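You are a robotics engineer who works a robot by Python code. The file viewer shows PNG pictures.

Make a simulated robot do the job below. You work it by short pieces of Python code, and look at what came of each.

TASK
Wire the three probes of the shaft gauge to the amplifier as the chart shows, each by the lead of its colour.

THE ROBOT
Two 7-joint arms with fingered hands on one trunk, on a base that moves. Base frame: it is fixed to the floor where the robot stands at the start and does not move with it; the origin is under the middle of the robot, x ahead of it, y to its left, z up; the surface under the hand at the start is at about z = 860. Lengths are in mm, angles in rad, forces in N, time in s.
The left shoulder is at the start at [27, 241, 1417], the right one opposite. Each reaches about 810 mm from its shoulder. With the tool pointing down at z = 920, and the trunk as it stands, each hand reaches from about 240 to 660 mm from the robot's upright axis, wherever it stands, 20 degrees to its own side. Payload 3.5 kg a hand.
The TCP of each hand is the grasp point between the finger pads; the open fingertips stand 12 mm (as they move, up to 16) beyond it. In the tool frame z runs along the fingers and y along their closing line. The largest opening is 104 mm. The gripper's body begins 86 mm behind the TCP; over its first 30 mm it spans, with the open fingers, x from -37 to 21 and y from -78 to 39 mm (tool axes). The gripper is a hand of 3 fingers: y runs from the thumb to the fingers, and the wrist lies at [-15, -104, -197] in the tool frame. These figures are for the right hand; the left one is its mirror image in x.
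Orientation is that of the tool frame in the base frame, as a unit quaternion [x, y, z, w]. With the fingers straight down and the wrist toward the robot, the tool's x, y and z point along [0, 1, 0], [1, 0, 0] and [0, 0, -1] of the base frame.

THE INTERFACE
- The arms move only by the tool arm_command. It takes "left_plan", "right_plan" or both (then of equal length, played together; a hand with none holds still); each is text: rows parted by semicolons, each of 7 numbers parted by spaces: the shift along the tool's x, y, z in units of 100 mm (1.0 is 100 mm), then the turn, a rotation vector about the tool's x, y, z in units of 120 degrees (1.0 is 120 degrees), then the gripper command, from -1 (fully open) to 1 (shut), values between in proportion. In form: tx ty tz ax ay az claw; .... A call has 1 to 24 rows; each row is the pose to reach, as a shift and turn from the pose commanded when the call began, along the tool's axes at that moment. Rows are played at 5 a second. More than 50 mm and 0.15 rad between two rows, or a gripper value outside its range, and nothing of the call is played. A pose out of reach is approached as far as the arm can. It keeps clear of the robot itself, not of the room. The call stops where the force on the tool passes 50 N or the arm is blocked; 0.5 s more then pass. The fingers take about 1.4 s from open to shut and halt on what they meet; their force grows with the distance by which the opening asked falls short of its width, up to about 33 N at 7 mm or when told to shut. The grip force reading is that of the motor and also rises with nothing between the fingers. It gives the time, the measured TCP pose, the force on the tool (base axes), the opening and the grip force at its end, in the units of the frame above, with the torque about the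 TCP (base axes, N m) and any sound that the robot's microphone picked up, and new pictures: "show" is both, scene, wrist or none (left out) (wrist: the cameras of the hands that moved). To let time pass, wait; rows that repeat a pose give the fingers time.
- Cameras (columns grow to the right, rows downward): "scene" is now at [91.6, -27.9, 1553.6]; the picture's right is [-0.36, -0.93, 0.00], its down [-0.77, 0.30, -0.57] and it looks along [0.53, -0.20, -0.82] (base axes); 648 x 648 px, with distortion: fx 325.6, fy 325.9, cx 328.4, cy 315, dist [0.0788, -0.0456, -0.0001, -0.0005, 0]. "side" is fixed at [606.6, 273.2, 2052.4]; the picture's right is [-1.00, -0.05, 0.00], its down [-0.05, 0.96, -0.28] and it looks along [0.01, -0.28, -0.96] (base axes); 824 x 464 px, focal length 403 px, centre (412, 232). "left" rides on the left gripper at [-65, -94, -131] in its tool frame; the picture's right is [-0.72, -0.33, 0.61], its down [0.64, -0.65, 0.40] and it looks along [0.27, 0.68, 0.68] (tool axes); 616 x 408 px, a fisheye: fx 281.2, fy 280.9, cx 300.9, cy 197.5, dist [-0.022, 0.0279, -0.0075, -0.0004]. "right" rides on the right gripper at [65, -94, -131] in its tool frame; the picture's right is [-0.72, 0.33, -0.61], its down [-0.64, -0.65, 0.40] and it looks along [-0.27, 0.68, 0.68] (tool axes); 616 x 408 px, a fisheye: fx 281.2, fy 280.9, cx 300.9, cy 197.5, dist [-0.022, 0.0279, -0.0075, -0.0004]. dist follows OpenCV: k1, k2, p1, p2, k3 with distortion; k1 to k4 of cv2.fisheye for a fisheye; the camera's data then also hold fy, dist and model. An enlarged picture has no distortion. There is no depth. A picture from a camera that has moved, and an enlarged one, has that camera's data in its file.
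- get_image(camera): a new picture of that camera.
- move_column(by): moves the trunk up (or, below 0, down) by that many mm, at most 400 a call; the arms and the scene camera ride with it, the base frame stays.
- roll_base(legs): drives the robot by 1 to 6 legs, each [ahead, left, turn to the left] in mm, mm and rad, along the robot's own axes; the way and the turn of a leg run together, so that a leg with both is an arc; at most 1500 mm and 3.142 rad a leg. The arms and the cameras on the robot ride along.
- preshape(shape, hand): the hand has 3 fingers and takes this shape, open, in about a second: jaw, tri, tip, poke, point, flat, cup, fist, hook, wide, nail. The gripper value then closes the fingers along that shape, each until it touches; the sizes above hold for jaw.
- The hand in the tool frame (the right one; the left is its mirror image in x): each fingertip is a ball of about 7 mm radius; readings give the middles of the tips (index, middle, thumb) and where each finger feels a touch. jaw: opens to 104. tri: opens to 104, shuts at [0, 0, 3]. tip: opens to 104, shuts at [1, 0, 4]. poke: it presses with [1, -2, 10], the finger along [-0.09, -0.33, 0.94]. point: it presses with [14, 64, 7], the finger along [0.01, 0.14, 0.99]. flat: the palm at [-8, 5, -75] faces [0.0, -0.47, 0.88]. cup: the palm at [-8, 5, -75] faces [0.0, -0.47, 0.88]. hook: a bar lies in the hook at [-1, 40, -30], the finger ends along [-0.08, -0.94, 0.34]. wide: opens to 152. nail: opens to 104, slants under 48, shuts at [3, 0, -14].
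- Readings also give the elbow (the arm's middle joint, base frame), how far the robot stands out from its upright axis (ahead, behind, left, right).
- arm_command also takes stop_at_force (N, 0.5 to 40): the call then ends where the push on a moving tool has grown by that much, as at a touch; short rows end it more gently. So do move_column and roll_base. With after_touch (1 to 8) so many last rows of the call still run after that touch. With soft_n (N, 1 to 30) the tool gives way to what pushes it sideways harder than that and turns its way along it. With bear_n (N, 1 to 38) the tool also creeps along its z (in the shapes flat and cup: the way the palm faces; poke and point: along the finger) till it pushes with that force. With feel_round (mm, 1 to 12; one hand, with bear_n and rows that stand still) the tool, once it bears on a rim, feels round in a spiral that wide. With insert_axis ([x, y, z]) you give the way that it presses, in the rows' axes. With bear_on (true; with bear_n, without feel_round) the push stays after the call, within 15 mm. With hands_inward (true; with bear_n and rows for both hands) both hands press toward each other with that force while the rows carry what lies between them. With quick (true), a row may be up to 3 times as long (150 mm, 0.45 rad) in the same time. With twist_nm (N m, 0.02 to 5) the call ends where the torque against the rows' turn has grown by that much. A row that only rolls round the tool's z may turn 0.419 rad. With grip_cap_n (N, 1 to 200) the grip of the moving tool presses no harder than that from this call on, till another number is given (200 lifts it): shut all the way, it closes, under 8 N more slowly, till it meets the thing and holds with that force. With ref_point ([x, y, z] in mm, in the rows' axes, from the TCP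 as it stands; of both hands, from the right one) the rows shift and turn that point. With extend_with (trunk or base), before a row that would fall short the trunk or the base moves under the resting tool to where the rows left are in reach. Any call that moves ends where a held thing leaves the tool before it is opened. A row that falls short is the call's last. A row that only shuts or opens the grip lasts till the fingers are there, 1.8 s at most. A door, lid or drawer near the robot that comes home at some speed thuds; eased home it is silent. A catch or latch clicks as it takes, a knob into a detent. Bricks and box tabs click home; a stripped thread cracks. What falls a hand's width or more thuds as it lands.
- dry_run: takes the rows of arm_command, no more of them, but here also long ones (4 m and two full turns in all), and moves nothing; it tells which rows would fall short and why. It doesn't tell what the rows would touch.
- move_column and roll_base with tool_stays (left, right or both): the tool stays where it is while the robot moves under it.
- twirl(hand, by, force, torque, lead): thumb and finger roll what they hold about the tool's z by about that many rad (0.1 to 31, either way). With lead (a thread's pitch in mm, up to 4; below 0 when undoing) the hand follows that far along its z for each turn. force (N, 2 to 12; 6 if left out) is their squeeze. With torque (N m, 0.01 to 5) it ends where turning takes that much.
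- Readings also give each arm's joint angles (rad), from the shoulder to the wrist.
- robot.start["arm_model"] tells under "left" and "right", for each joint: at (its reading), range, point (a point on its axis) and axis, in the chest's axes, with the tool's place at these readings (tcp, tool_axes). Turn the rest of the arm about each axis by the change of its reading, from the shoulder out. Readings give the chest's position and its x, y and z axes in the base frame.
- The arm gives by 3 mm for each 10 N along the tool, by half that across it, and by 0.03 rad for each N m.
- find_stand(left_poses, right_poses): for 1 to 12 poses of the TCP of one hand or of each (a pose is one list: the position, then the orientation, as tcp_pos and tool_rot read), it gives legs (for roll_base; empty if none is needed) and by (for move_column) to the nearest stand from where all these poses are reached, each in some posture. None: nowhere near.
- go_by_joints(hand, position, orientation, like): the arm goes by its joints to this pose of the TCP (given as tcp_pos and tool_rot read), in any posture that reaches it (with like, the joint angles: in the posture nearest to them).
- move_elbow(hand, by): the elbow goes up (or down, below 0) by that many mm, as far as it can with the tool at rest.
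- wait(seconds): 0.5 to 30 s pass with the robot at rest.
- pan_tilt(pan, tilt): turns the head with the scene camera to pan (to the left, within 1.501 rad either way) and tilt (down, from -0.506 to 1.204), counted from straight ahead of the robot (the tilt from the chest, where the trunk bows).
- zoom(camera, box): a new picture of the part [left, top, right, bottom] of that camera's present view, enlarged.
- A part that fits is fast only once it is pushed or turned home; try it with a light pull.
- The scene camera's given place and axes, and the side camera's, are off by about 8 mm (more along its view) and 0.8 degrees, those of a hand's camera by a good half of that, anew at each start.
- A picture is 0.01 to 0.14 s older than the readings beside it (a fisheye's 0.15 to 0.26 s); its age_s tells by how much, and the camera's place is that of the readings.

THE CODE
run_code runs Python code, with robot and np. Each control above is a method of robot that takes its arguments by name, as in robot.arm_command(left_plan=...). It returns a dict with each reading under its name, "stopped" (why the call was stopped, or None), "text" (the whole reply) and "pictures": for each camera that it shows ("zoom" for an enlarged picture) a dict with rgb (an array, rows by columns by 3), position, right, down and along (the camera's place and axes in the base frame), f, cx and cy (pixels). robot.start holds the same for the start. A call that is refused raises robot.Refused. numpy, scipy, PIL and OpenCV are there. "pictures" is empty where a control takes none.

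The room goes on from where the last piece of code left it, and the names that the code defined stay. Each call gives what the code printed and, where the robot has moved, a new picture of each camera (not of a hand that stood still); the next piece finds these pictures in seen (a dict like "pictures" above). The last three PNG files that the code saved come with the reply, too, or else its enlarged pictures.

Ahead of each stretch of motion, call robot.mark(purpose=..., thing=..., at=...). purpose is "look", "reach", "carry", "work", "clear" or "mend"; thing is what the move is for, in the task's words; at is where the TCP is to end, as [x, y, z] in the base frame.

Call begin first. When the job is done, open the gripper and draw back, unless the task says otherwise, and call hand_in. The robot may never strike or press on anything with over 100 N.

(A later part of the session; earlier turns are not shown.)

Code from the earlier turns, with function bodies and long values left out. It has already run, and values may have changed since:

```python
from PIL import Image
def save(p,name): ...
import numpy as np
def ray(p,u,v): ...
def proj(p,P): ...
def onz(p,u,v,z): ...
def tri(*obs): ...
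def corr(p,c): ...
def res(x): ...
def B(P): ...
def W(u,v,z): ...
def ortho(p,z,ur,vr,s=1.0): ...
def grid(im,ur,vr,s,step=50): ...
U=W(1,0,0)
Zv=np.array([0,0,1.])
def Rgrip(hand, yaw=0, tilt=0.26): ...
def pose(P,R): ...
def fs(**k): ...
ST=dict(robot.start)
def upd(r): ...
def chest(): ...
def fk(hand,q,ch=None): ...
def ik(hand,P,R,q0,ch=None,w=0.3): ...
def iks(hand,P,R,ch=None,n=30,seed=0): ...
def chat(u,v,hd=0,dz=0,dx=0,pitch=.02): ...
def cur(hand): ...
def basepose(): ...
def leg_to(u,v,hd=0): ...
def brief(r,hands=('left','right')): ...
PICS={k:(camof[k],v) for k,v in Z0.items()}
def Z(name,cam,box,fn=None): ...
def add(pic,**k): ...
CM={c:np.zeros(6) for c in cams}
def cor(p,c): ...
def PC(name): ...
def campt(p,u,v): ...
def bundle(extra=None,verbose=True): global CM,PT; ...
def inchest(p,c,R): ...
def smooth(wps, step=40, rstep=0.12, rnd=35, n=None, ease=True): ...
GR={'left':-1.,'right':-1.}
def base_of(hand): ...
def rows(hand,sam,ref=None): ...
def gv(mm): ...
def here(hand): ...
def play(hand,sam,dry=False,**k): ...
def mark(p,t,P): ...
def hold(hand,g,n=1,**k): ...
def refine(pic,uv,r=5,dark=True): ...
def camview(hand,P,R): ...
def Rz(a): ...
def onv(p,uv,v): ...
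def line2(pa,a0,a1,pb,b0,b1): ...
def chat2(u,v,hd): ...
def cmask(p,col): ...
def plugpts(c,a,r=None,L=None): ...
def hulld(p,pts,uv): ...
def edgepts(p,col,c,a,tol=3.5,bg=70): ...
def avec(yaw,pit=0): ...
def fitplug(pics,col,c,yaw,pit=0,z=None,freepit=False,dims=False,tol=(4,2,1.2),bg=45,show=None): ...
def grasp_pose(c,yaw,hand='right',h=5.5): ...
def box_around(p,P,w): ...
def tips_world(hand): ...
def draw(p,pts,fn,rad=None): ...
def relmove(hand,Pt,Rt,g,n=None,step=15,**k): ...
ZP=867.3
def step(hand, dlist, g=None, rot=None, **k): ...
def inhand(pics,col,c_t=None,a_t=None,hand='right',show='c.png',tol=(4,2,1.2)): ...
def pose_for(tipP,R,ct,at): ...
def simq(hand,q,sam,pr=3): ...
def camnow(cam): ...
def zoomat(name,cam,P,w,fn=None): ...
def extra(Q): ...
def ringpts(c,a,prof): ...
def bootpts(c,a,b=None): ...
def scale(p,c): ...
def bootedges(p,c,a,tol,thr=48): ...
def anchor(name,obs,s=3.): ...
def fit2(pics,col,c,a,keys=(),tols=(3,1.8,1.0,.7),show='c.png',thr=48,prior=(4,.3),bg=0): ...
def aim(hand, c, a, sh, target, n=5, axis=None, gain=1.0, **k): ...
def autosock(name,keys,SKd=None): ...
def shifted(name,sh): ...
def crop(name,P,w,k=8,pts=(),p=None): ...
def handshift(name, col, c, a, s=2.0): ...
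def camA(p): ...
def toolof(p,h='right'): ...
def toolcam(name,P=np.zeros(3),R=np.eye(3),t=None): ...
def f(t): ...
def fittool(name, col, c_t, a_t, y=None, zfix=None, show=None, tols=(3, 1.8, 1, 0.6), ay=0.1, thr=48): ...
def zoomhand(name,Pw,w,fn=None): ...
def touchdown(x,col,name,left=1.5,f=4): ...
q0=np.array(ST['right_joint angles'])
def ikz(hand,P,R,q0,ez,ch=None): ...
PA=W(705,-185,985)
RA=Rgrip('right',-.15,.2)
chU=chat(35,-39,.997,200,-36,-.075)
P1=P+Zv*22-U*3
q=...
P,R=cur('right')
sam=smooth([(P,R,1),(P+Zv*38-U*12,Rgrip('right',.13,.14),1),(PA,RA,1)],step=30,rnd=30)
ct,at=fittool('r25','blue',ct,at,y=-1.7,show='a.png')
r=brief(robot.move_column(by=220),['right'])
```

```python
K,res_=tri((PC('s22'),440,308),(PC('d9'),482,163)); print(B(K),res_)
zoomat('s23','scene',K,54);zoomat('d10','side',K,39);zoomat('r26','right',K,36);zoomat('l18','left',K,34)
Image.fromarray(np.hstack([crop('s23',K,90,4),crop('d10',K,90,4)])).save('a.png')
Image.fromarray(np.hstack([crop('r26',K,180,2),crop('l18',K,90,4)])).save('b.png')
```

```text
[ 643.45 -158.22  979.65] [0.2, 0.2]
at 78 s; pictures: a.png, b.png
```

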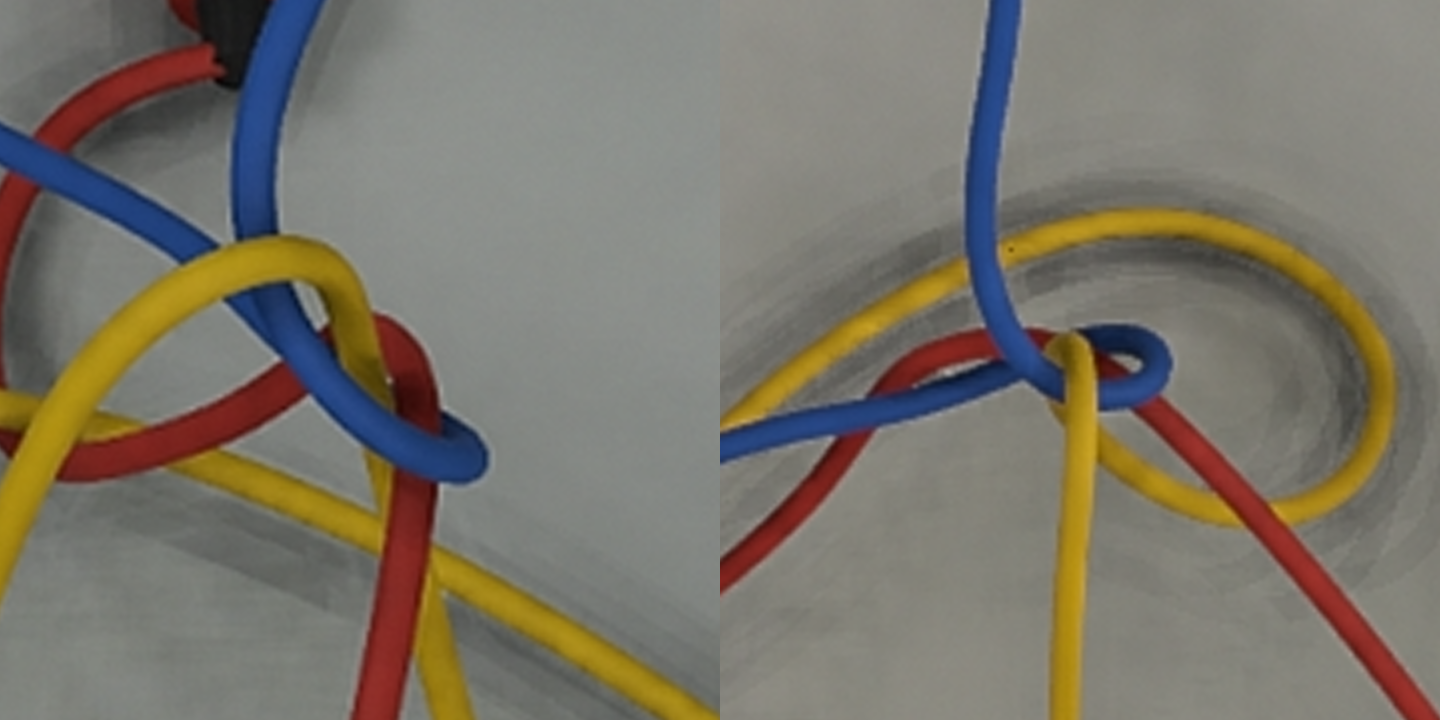

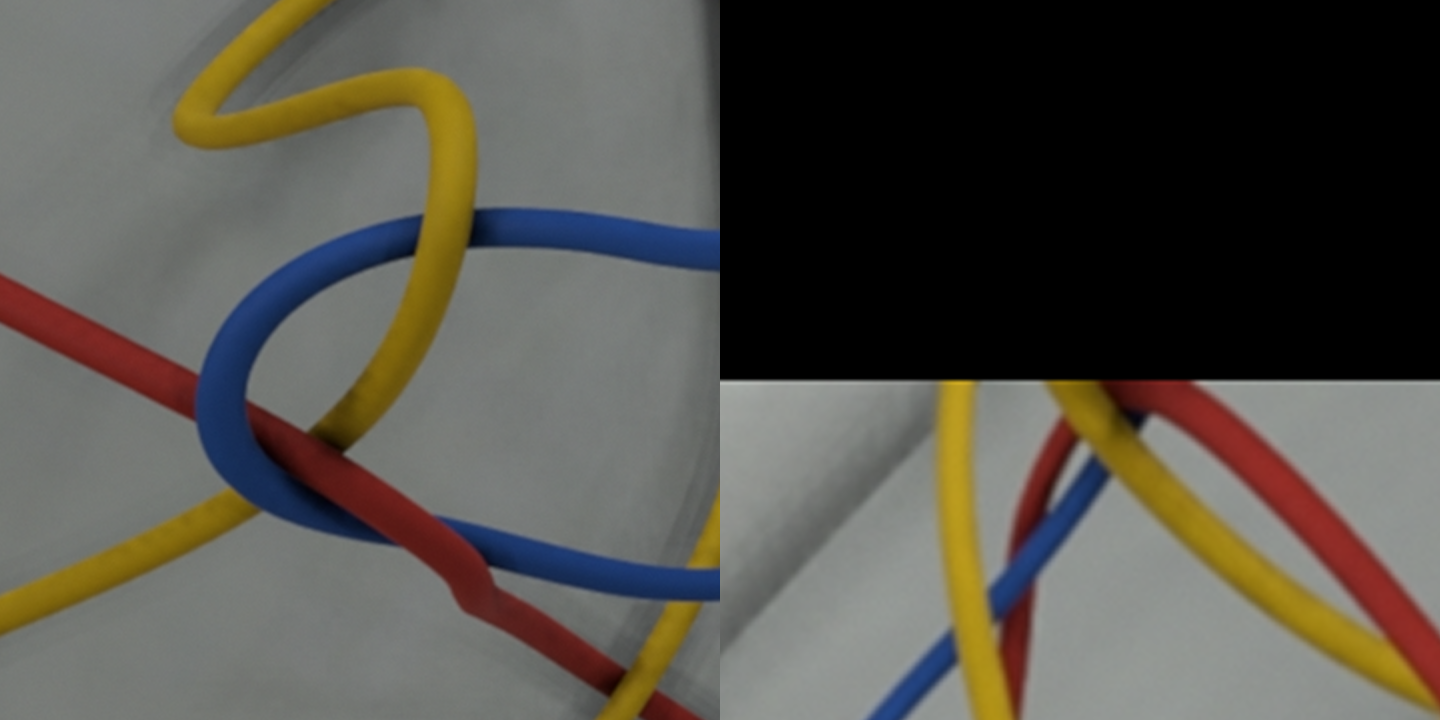

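```python
mark('carry','blue lead',W(600,584,910))
r=brief(robot.roll_base(legs=[leg_to(30,290,.5)])); print(basepose())
P,R=cur('right'); q=np.array(ST['right_joint angles'])
wps=[(P,R,1),(W(475,20,1160),Rgrip('right',-.4,.18),1),(W(450,250,1130),Rgrip('right',-.1,.15),1),(W(450,470,1125),Rgrip('right',0,.13),1)]
sam=smooth(wps,step=32,rnd=50); print(len(sam)); q=simq('right',q,sam); r=play('right',sam,dry=True)
```

```text
t 81.0 stopped None
left uvz [ 199.28  714.64 1268.  ] F [-0.36 -0.17  0.3 ] T [-0.03 -0.03 -0.03] open 47.7 gf 0.0 q [0.538, 1.461, -0.379, 2.19, 1.796, -1.131, -0.363] elb [-166.  797. 1417.]
right uvz [ 553.91 -155.7  1207.2 ] F [ 0.11  0.71 -0.6 ] T [0.01 0.   0.01] open 4.2 gf 30.0 q [-0.4, 0.85, 1.18, 1.641, 1.346, -1.639, -1.042] elb [ 237. -153. 1270.]
(np.float64(31.96302283001158), np.float64(287.0046779611234), np.float64(0.4987044872159481))
23
    [ 549. -145. 1204.] [-0.41  0.82  1.18  1.7   1.35 -1.65 -1.02] 0.0 [ 230. -151. 1267.]
    [ 515.  -69. 1184.] [-0.43  0.69  1.09  1.99  1.35 -1.64 -0.92] 0.0 [ 202. -134. 1239.]
    [ 481.   14. 1163.] [-0.44  0.58  0.93  2.23  1.29 -1.6  -0.83] 0.0 [ 183. -116. 1219.]
    [ 466.  103. 1149.] [-0.35  0.58  0.63  2.36  1.16 -1.57 -0.69] 0.0 [ 202. -100. 1206.]
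    [ 456.  194. 1137.] [-0.15  0.57  0.25  2.38  0.99 -1.57 -0.57] 0.0 [ 243.  -64. 1189.]
    [ 450.  286. 1129.] [ 0.1   0.46 -0.09  2.29  0.8  -1.61 -0.5 ] 0.0 [ 282.    1. 1172.]
    [ 450.  378. 1127.] [ 0.32  0.28 -0.33  2.1   0.64 -1.61 -0.45] 0.0 [ 308.   78. 1169.]
    [ 450.  461. 1125.] [ 0.47  0.12 -0.47  1.86  0.55 -1.56 -0.45] 0.0 [ 321.  145. 1182.]
    [ 450.  470. 1125.] [ 0.49  0.1  -0.48  1.82  0.54 -1.55 -0.45] 0.0 [ 322.  153. 1184.]
every row is in reach
right fingertips at the last pose, as now bent (base frame): [[604.0, 243.0, 1120.0], [619.0, 236.0, 1123.0], [601.0, 221.0, 1121.0]]
at 83 s; pictures: scene, right, left, side
```

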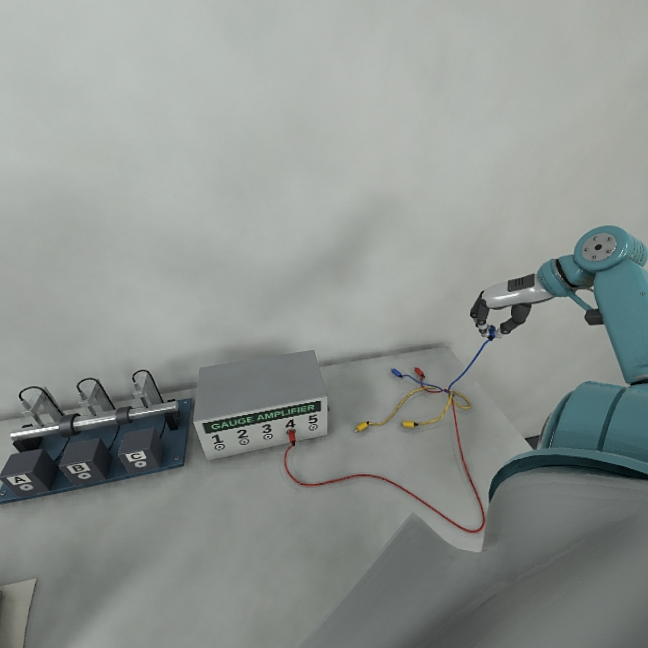

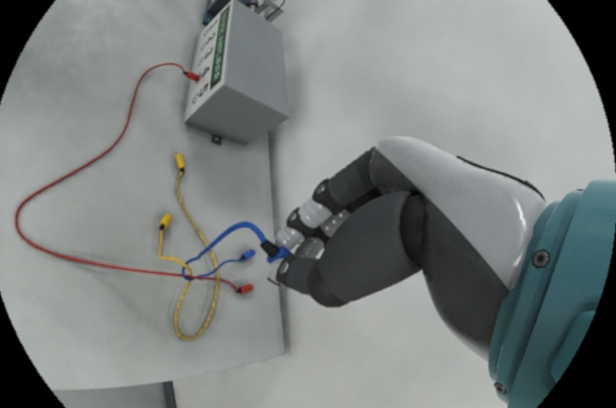

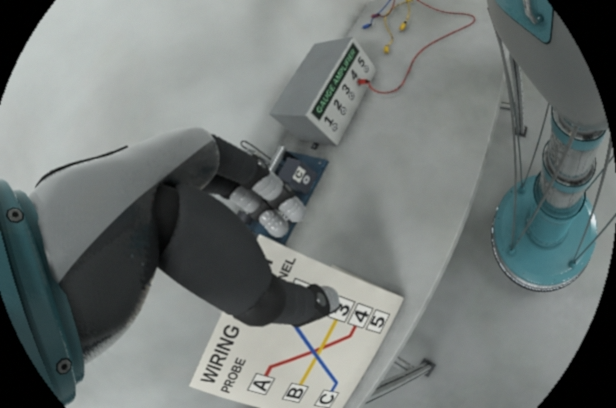

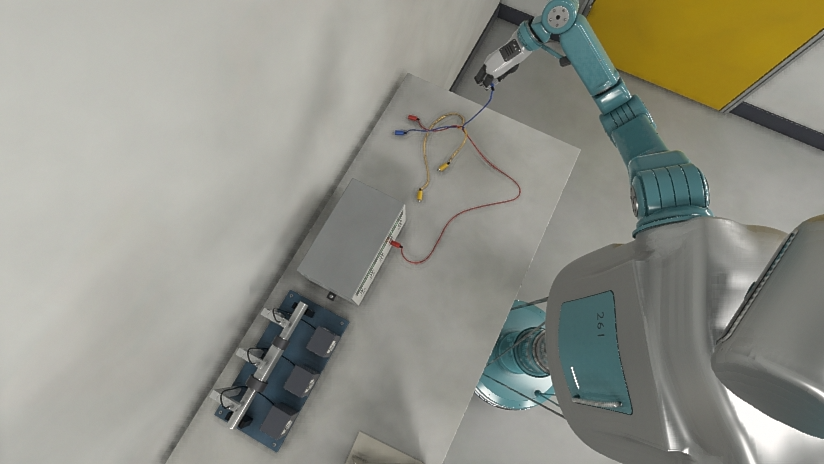

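```python
K,res_=tri((cor(seen['scene'],CM['scene']),447,391),(cor(seen['side'],CM['side']),463,126)); print(B(K),res_)
zoomat('s24','scene',K+U*60,54,'a.png');zoomat('d11','side',K+U*60,39,'b.png');zoomat('r27','right',K+U*60,60,'c.png')
```

```text
[ 595.93 -139.98  994.62] [4.8, 4.8]
at 83 s; pictures: a.png, b.png, c.png
```

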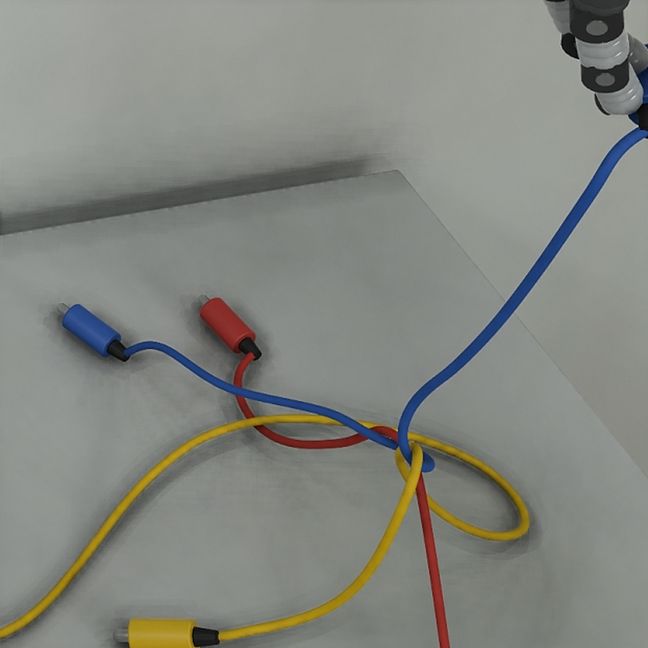

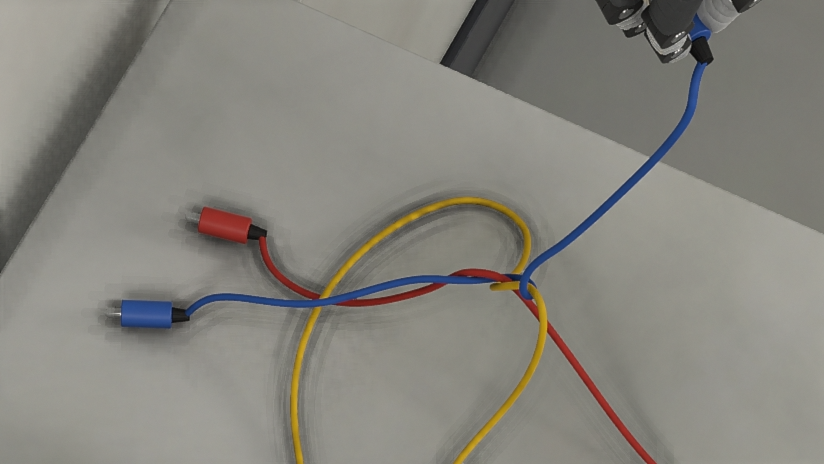

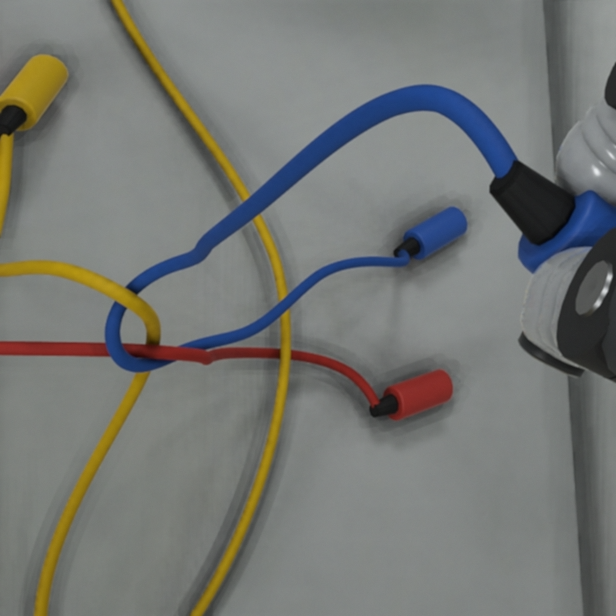

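```python
r=play('right',sam); print(r['right_fingertips'],r.get('right_touch'))
```

```text
t 85.8 stopped stopped in row 14 (right hand): the held thing left the tool; the commanded pose is now the measured one
right uvz [ 456.68  176.18 1138.2 ] F [-0.18  0.14 -0.2 ] T [ 0.01 -0.03  0.02] open 0.1 gf 29.8 q [-0.208, 0.604, 0.311, 2.377, 1.025, -1.527, -0.581] elb [ 233.  -80. 1200.]
 err [   6.68 -293.82   13.2 ] rot 0.196
  > right joints allow a turn about the tool's z of: [0.349, -4.014]
  > heard: thud
  > stopped in row 14 (right hand): the held thing left the tool; the commanded pose is now the measured one
[[5.8, 3.5, 3.8], [-10.9, 2.9, 3.2], [-0.3, -3.9, 2.6]] None
at 86 s; pictures: scene, right, side
```

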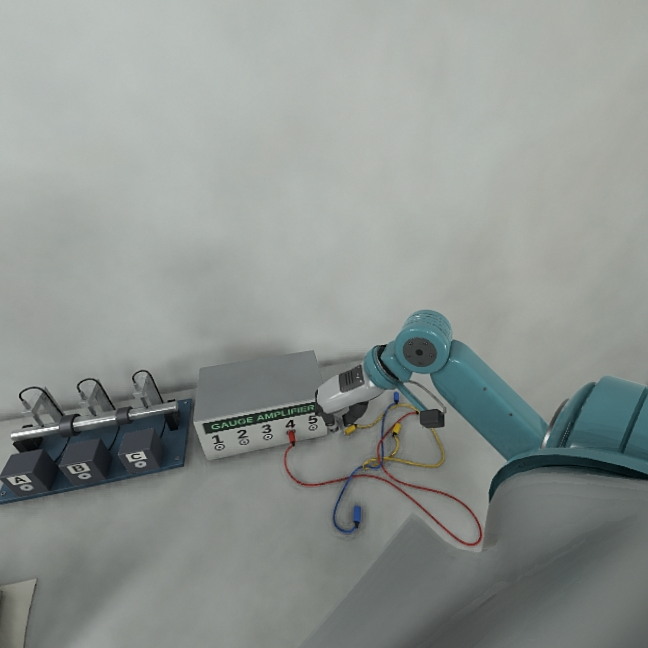

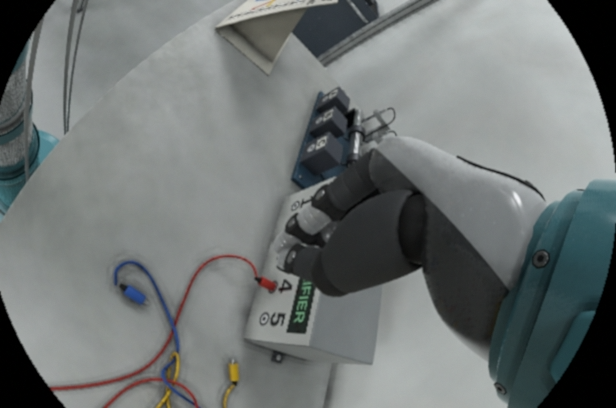

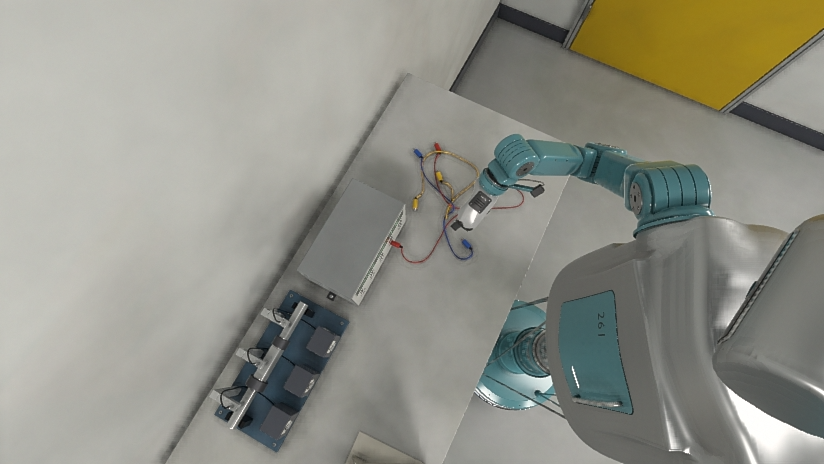

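```python
Z('s25','scene',[300,380,490,570],'a.png');Z('d12','side',[385,135,535,275],'b.png');Z('r28','right',[60,230,300,408],'c.png')
```

```text
at 86 s; pictures: a.png, b.png, c.png
```

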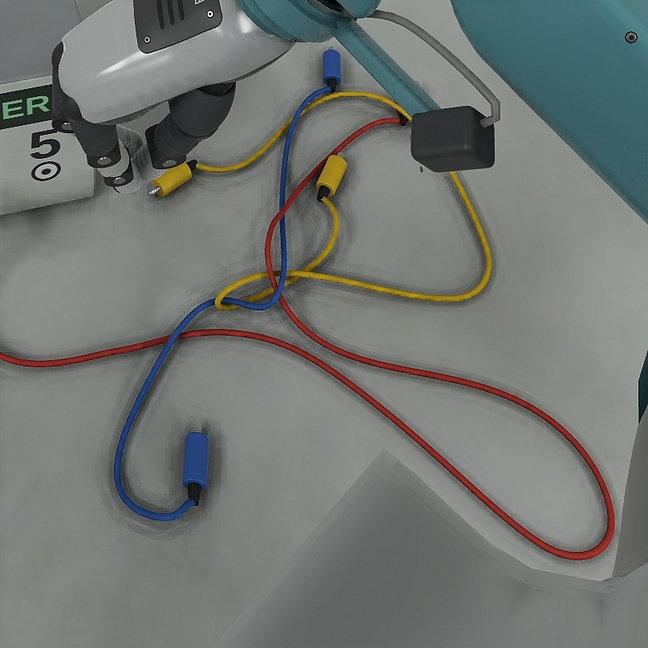

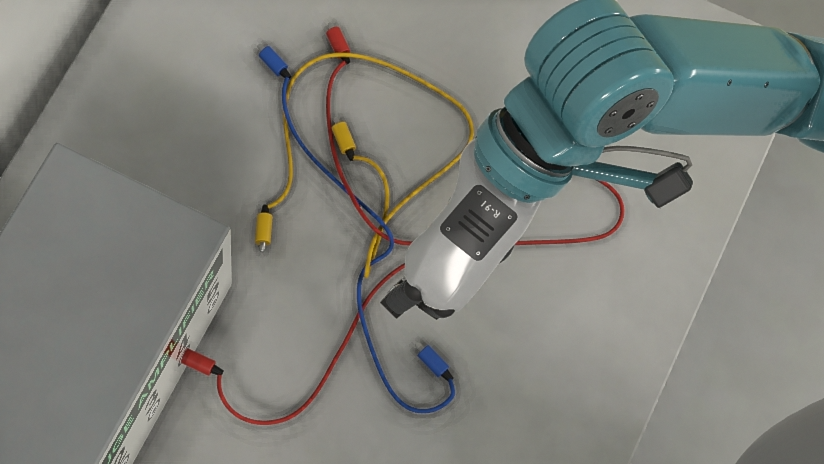

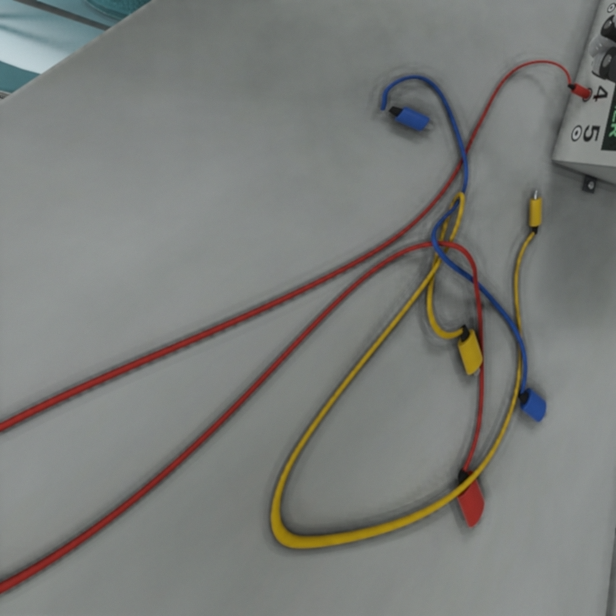

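```python
K=onz(PC('s25'),262,290,866); print(B(K))
zoomat('s26','scene',K,54);zoomat('d13','side',K,39);zoomat('r29','right',K,36)
Image.fromarray(np.hstack([crop('s26',K,130,3),crop('d13',K,130,3)])).save('a.png'); save(PICS['r29'][1],'b.png')
ur,vr=(250,780),(-280,330)
Image.fromarray(grid(ortho(PC('s25'),863,ur,vr,1.7),ur,vr,1.7)).save('c.png')
```

```text
[526.78  59.09 866.  ]
at 86 s; pictures: a.png, b.png, c.png
```

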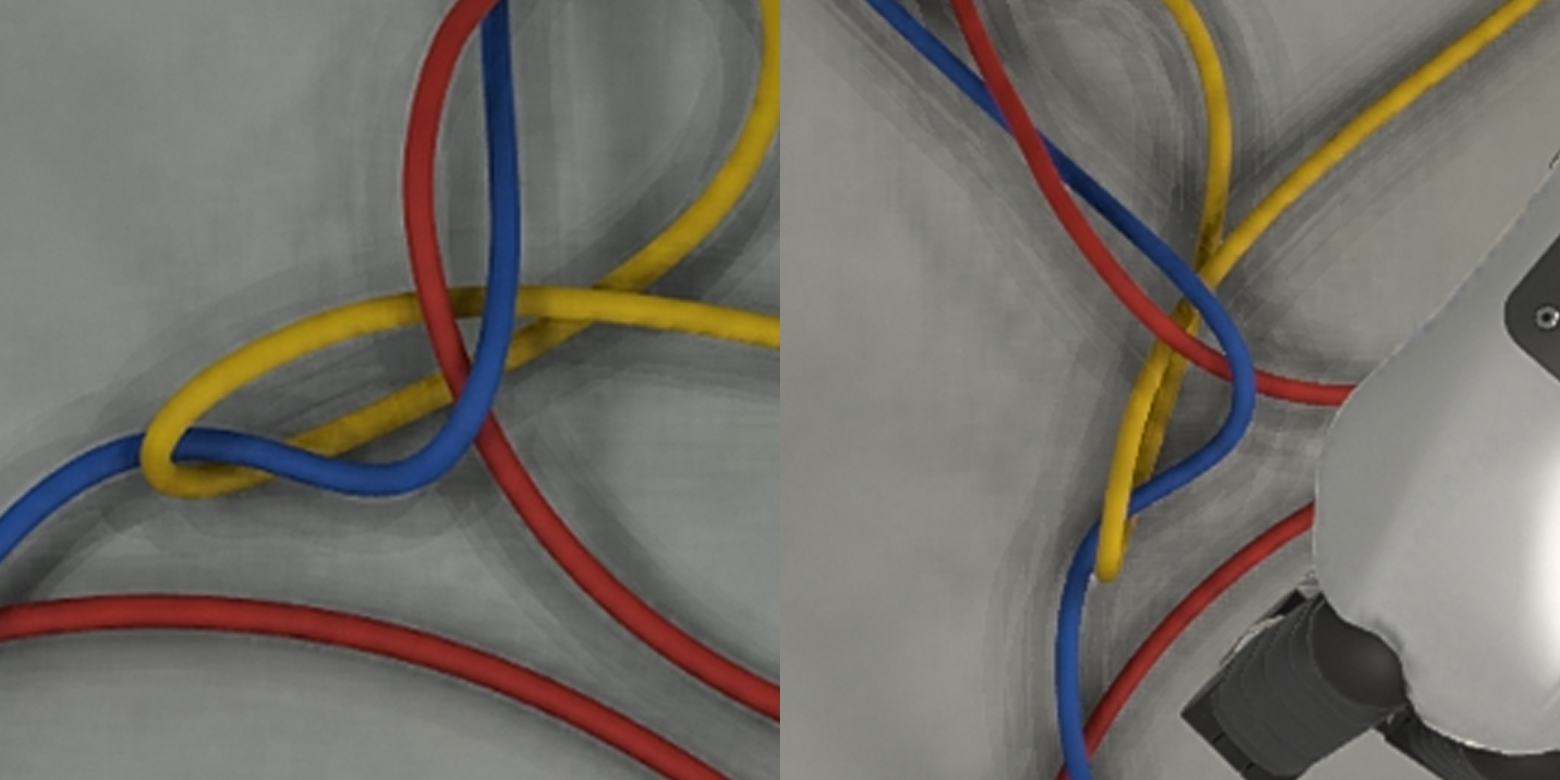

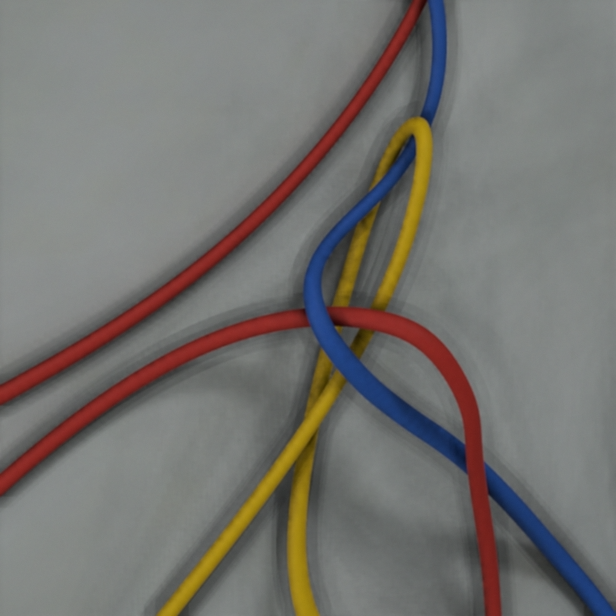

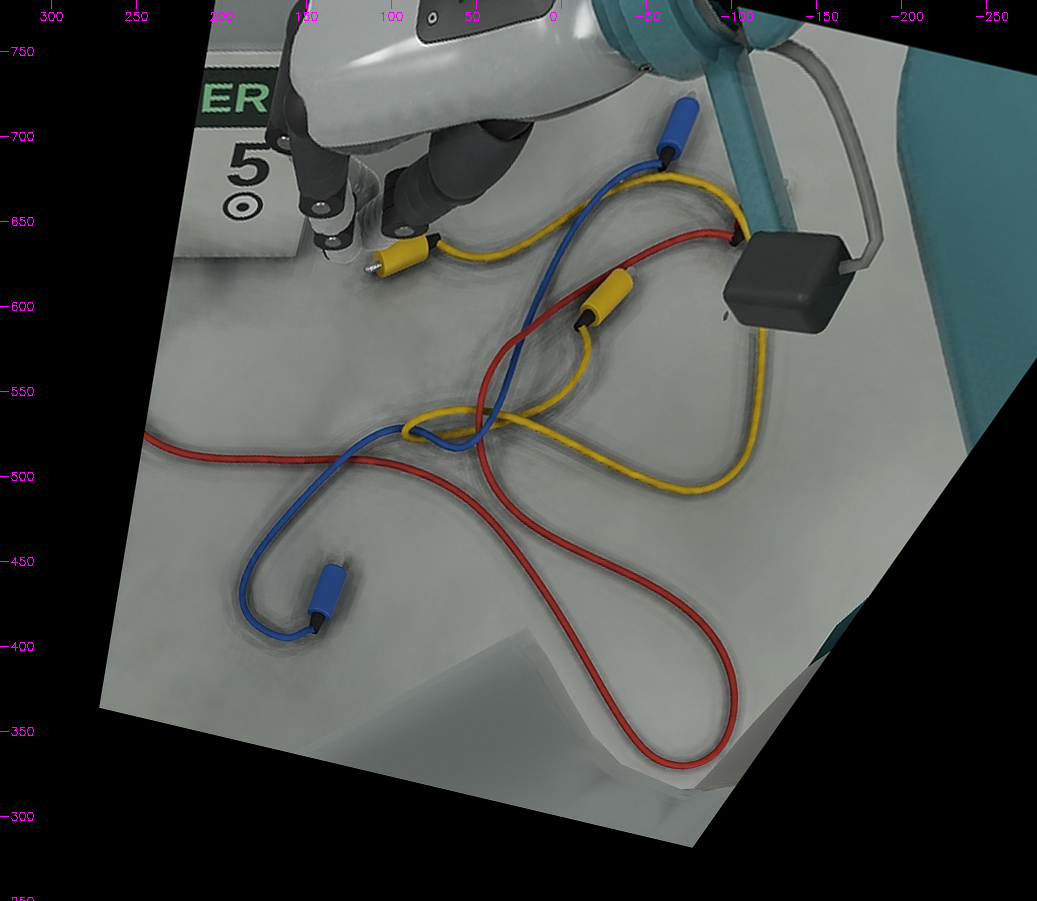

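```python
xB=fitplug([PC('s25'),PC('d12')],'blue',W(432,137,ZP),-.3,z=ZP,tol=(6,3,1.2),show='c.png')
mark('mend','blue lead',xB[:3])
r=brief(robot.preshape(shape='nail',hand='right'),['right']); GR['right']=-1; print(r['right_fingertips'])
P,R=cur('right'); zoomat('s27','scene',P+Zv*40,70,'a.png')
```

```text
blue uvz [429.92 138.67 867.29] yaw -0.346 pit 0.0 r,L [ 7.33 28.6 ] n [131, 30] rms 0.56
t 86.7 stopped None
right uvz [ 457.69  177.09 1138.6 ] F [-0.67  0.02 -0.3 ] T [ 0.    0.01 -0.01] open 93.0 gf 0.1 q [-0.208, 0.604, 0.312, 2.377, 1.025, -1.527, -0.579] elb [ 234.  -77. 1198.]
[[0.9, 55.1, 3.9], [-8.7, -4.1, -47.6], [-0.7, -55.0, 2.7]]
at 88 s; pictures: scene, right, side, c.png, a.png
```

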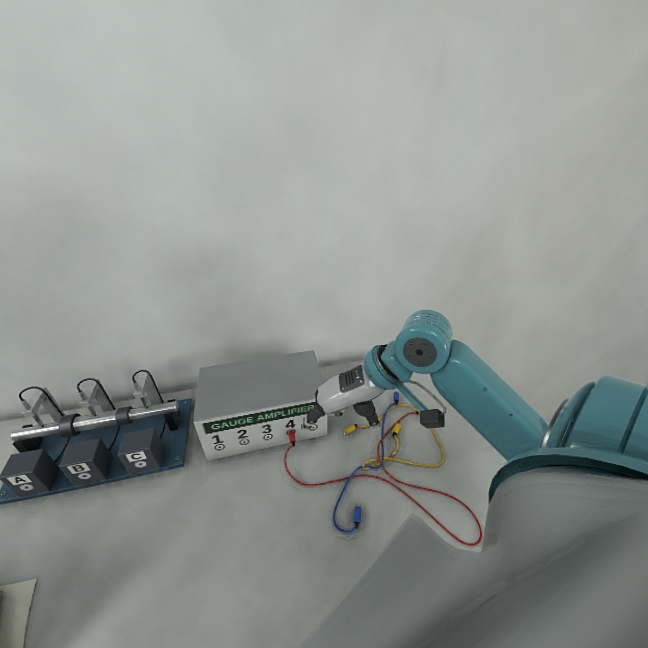

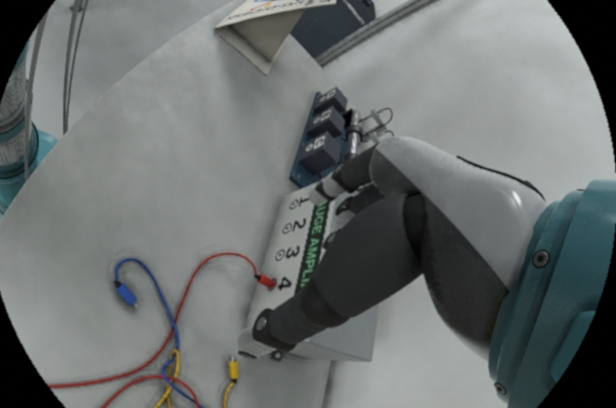

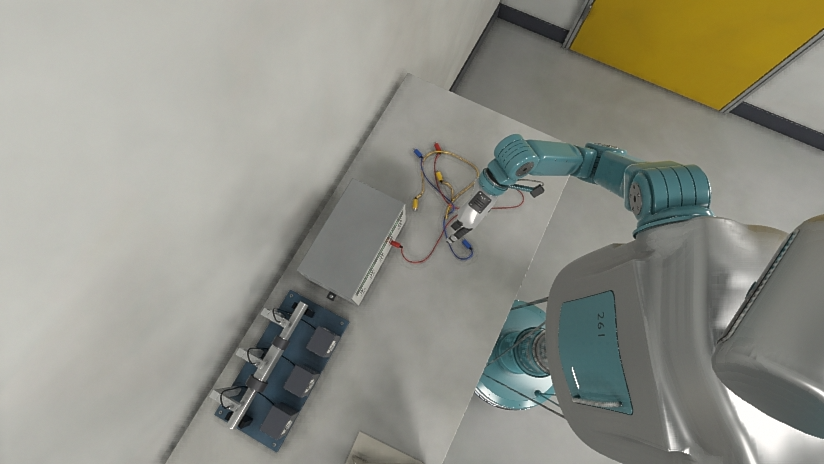

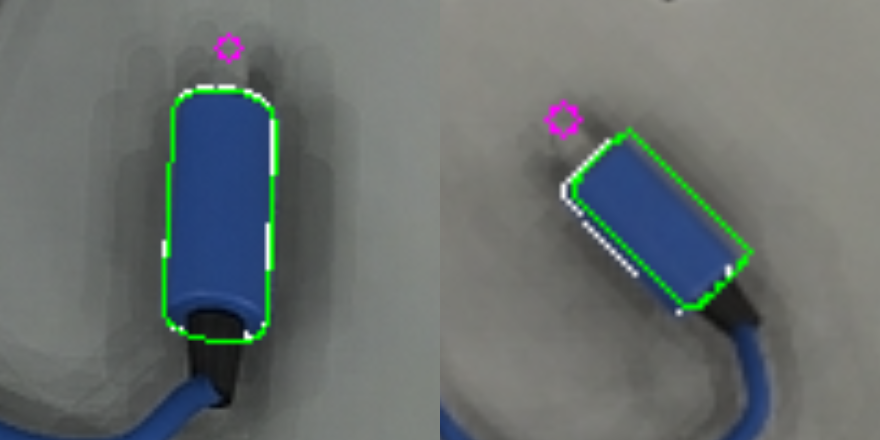

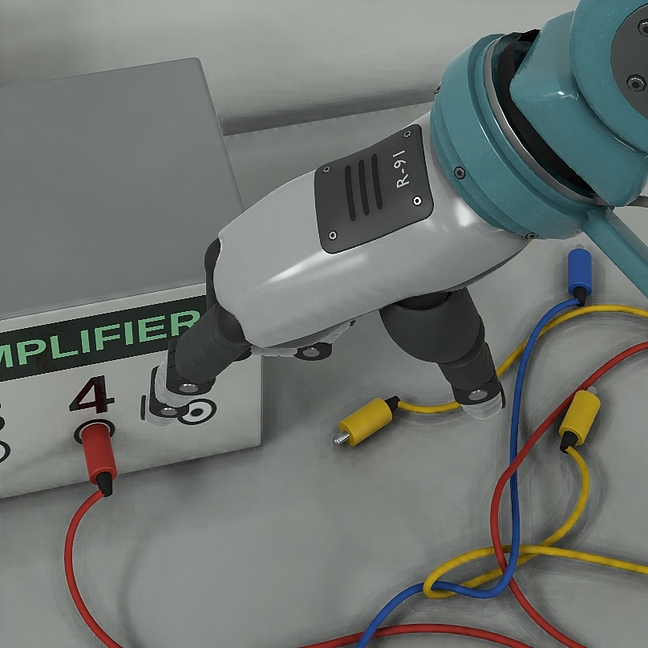

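```python
def onu(p,uv,u):
    o,d=ray(p,*uv); o=B(o); d=B(d); return o+d*(u-o[0])/d[0]
for n,uv in dict(Ctl=(403,192),Ctr=(517,164),Cbl=(468,258),sC=(499,221),sB=(305,275),sA=(99.5,331.5),Btr=(314,215)).items(): print(n,onu(PC('s5'),uv,629.3))
mark('mend','blue lead',xB[:3])
r=brief(robot.move_column(by=-150),['right']); print(r['chest position'])
def Rg2(yaw,tilt): return Rgrip('right',yaw,tilt)
a=avec(xB[3]); Rg=Rg2(xB[3],0.06); pre=xB[:3]-a*3+Zv*34
P,R=cur('right'); g=gv(25)
sam=smooth([(P,R,-.8),(pre+Zv*25,Rg,g),(pre,Rg,g)],step=22,rnd=20); print(len(sam))
q=simq('right',np.array(ST['right_joint angles']),sam+[(pre-Zv*45,Rg,g)]); r=play('right',sam+[(pre-Zv*45,Rg,g)],dry=True)
```

```text
Ctl [629.3  616.67 948.84]
Ctr [629.3  554.8  946.96]
Cbl [629.3  616.53 874.19]
sC [629.3  585.86 900.99]
sB [629.3  696.28 900.08]
sA [629.3  806.56 899.79]
Btr [629.3  663.95 949.34]
t 91.0 stopped None
right uvz [458.28 177.48 988.7 ] F [ 0.83  0.83 -0.2 ] T [-0.   -0.02  0.  ] open 92.1 gf 0.1 q [-0.393, 0.93, 0.316, 2.438, 1.107, -1.196, -0.398] elb [ 261. -143. 1124.]
[178.1, 248.5, 1291.4]
7
    [455. 174. 982.] [-0.42  0.91  0.32  2.43  1.1  -1.19 -0.4 ] 0.0 [ 254. -143. 1121.]
    [433. 147. 938.] [-0.6   0.78  0.38  2.39  1.06 -1.11 -0.47] 0.0 [ 199. -145. 1111.]
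    [427. 140. 901.] [-0.63  0.72  0.33  2.31  1.02 -1.03 -0.54] 0.0 [ 181. -140. 1104.]
    [427. 140. 856.] [-0.6   0.68  0.22  2.18  0.98 -0.94 -0.63] 0.0 [ 175. -129. 1091.]
every row is in reach
right fingertips at the last pose, as now bent (base frame): [[486.0, -13.0, 854.0], [447.0, -61.0, 903.0], [403.0, -97.0, 854.0]]
at 92 s; pictures: scene, right, left, side
```

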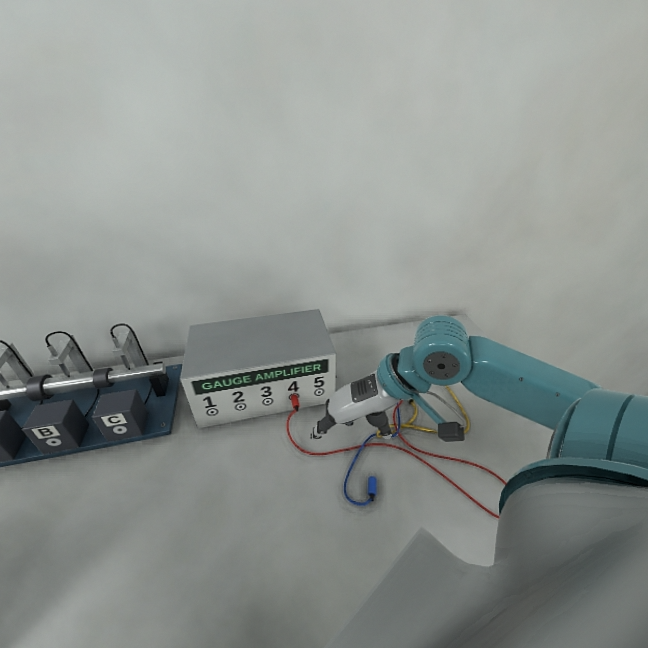

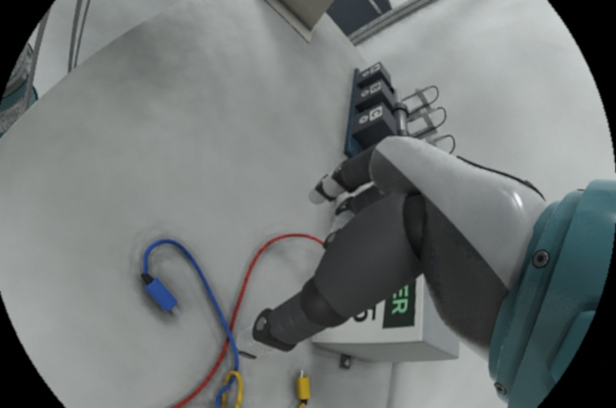

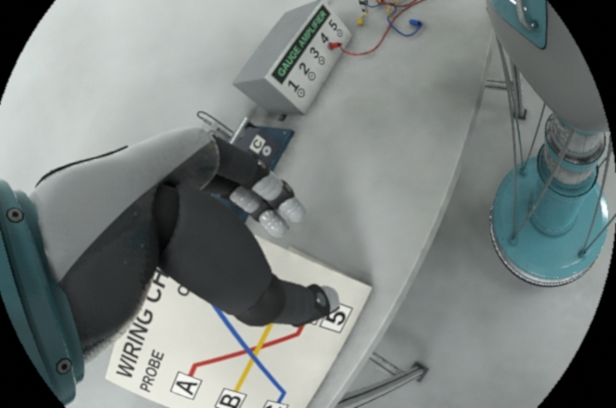

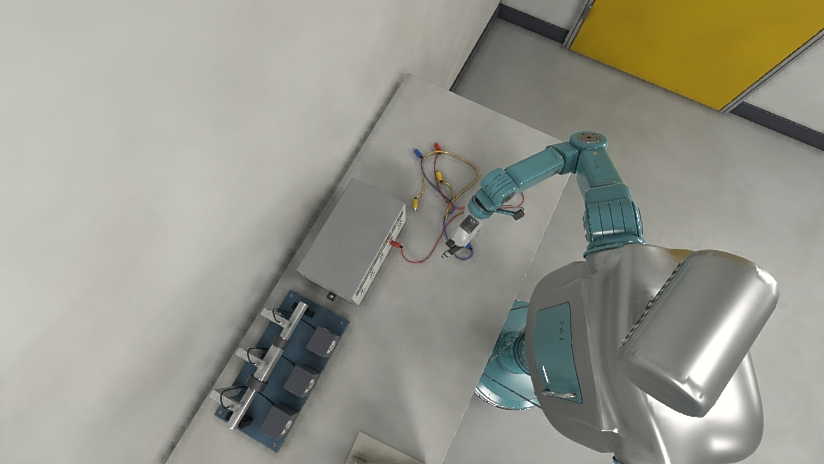

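```python
r=play('right',sam); print(r['right_fingertips'])
P,R=cur('right')
p=zoomhand('r30',P-Zv*15,55); draw(p,tips_world('right'),'a.png',7)
zoomat('s28','scene',P,54,'b.png'); zoomat('l19','left',P,34,'c.png')
xB=fitplug([p],'blue',xB[:3],xB[3],z=ZP,tol=(5,2,1.2))
```

```text
t 96.0 stopped None
right uvz [427.88 140.29 901.1 ] F [ 0.25 -0.54  0.1 ] T [-0.    0.01  0.01] open 27.1 gf 1.1 q [-0.641, 0.724, 0.328, 2.314, 1.018, -1.018, -0.539] elb [ 179. -142. 1106.]
 err [ 0.78  0.6  -0.19] rot 0.004
  > right joints allow a turn about the tool's z of: [0.873, -4.189]
[[1.5, 20.4, -13.7], [-9.4, -3.2, -46.8], [2.2, -22.8, -14.4]]
blue uvz [428.7  141.28 867.3 ] yaw -0.377 pit -0.0 r,L [ 7.34 28.6 ] n [390] rms 0.11
at 96 s; pictures: scene, right, side, a.png, b.png, c.png
```

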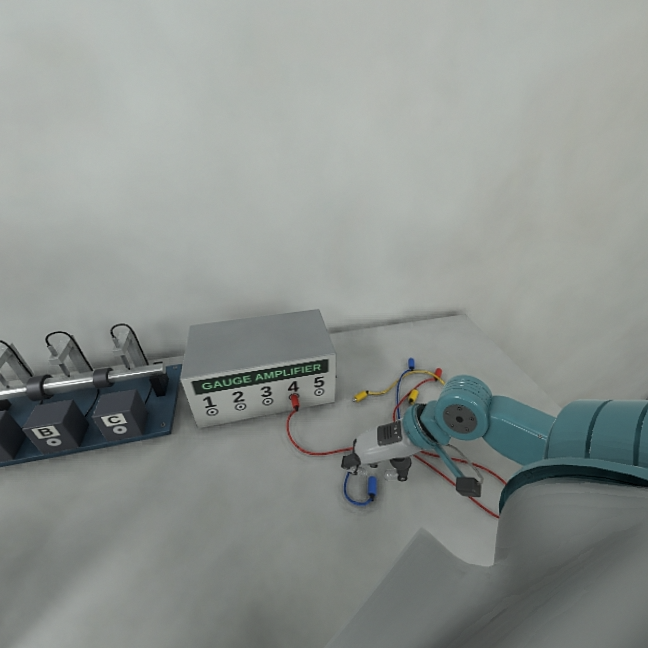

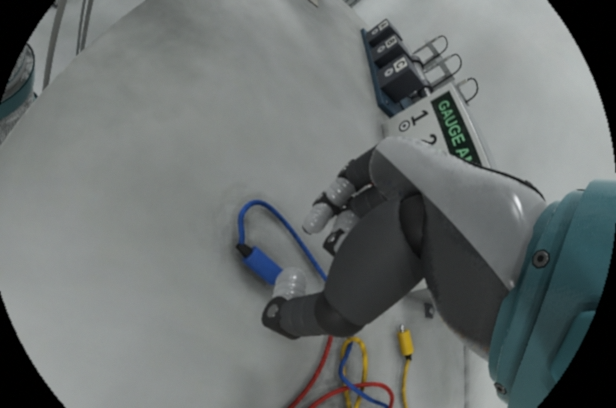

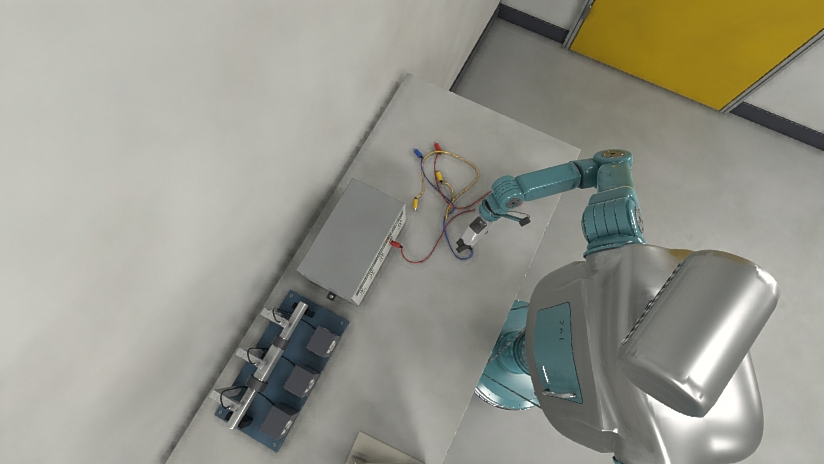

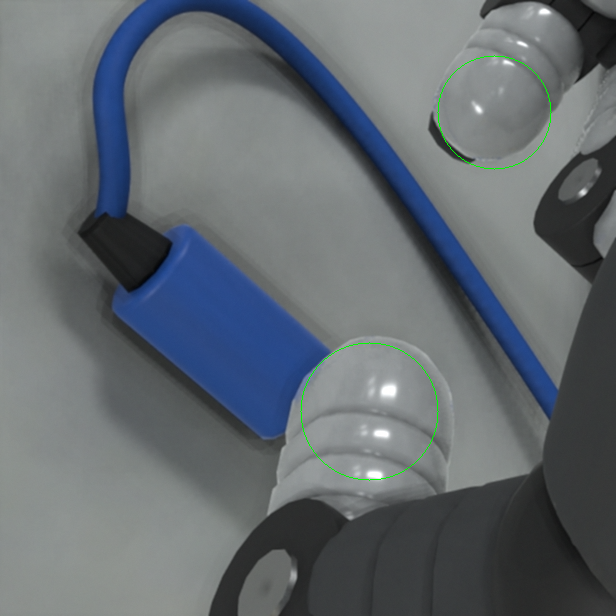

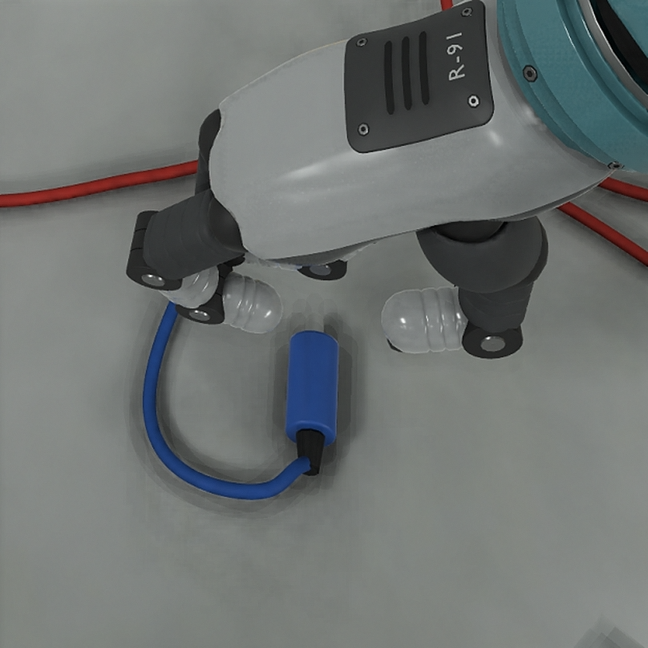

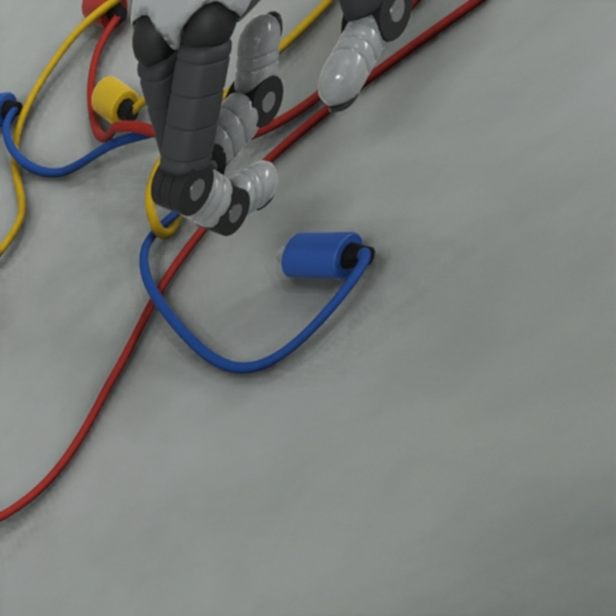

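```python
P,R=cur('right')
def intool(Q): return R.T@(Q-P)
zoomat('d14','side',P+Zv*30,39,'a.png'); Z('r31','right',[290,130,420,280],'b.png')
for n,o in dict(midDIP=[('s28',322,270),('l19',266,101)],idxPIP=[('s28',154,279),('l19',197,188)],idxDIP=[('s28',200,314),('l19',235,212)],thIP=[('s28',491,343),('l19',397,10)]).items():
    Q,e=tri(*[(PC(k),u,v) for k,u,v in o]); print(n,intool(Q),e)
# silhouette of the fingers in the left camera, put on planes across the grip
p=PC('l19')
for uv in[(152,185),(160,150),(138,60),(132,40),(132,10)]:
    o,d=ray(p,*uv); o=intool(o); d=R.T@d; print(uv,[(o+d*(y-o[1])/d[1]).round(1).tolist() for y in(30,45)])
```

```text
midDIP [ -2.24   3.93 -33.56] [0.8, 0.8]
idxPIP [ 10.16  50.   -41.15] [0.0, 0.0]
idxDIP [  7.93  36.36 -19.64] [0.1, 0.1]
thIP [  9.32 -44.04 -24.53] [0.3, 0.3]
(152, 185) [[-39.8, 30.0, -23.9], [-19.2, 45.0, -37.4]]
(160, 150) [[-29.7, 30.0, -37.9], [-9.4, 45.0, -50.9]]
(138, 60) [[-26.9, 30.0, -71.3], [-6.7, 45.0, -83.0]]
(132, 40) [[-26.9, 30.0, -78.3], [-6.7, 45.0, -89.7]]
(132, 10) [[-22.5, 30.0, -88.2], [-2.5, 45.0, -99.3]]
at 96 s; pictures: a.png, b.png
```

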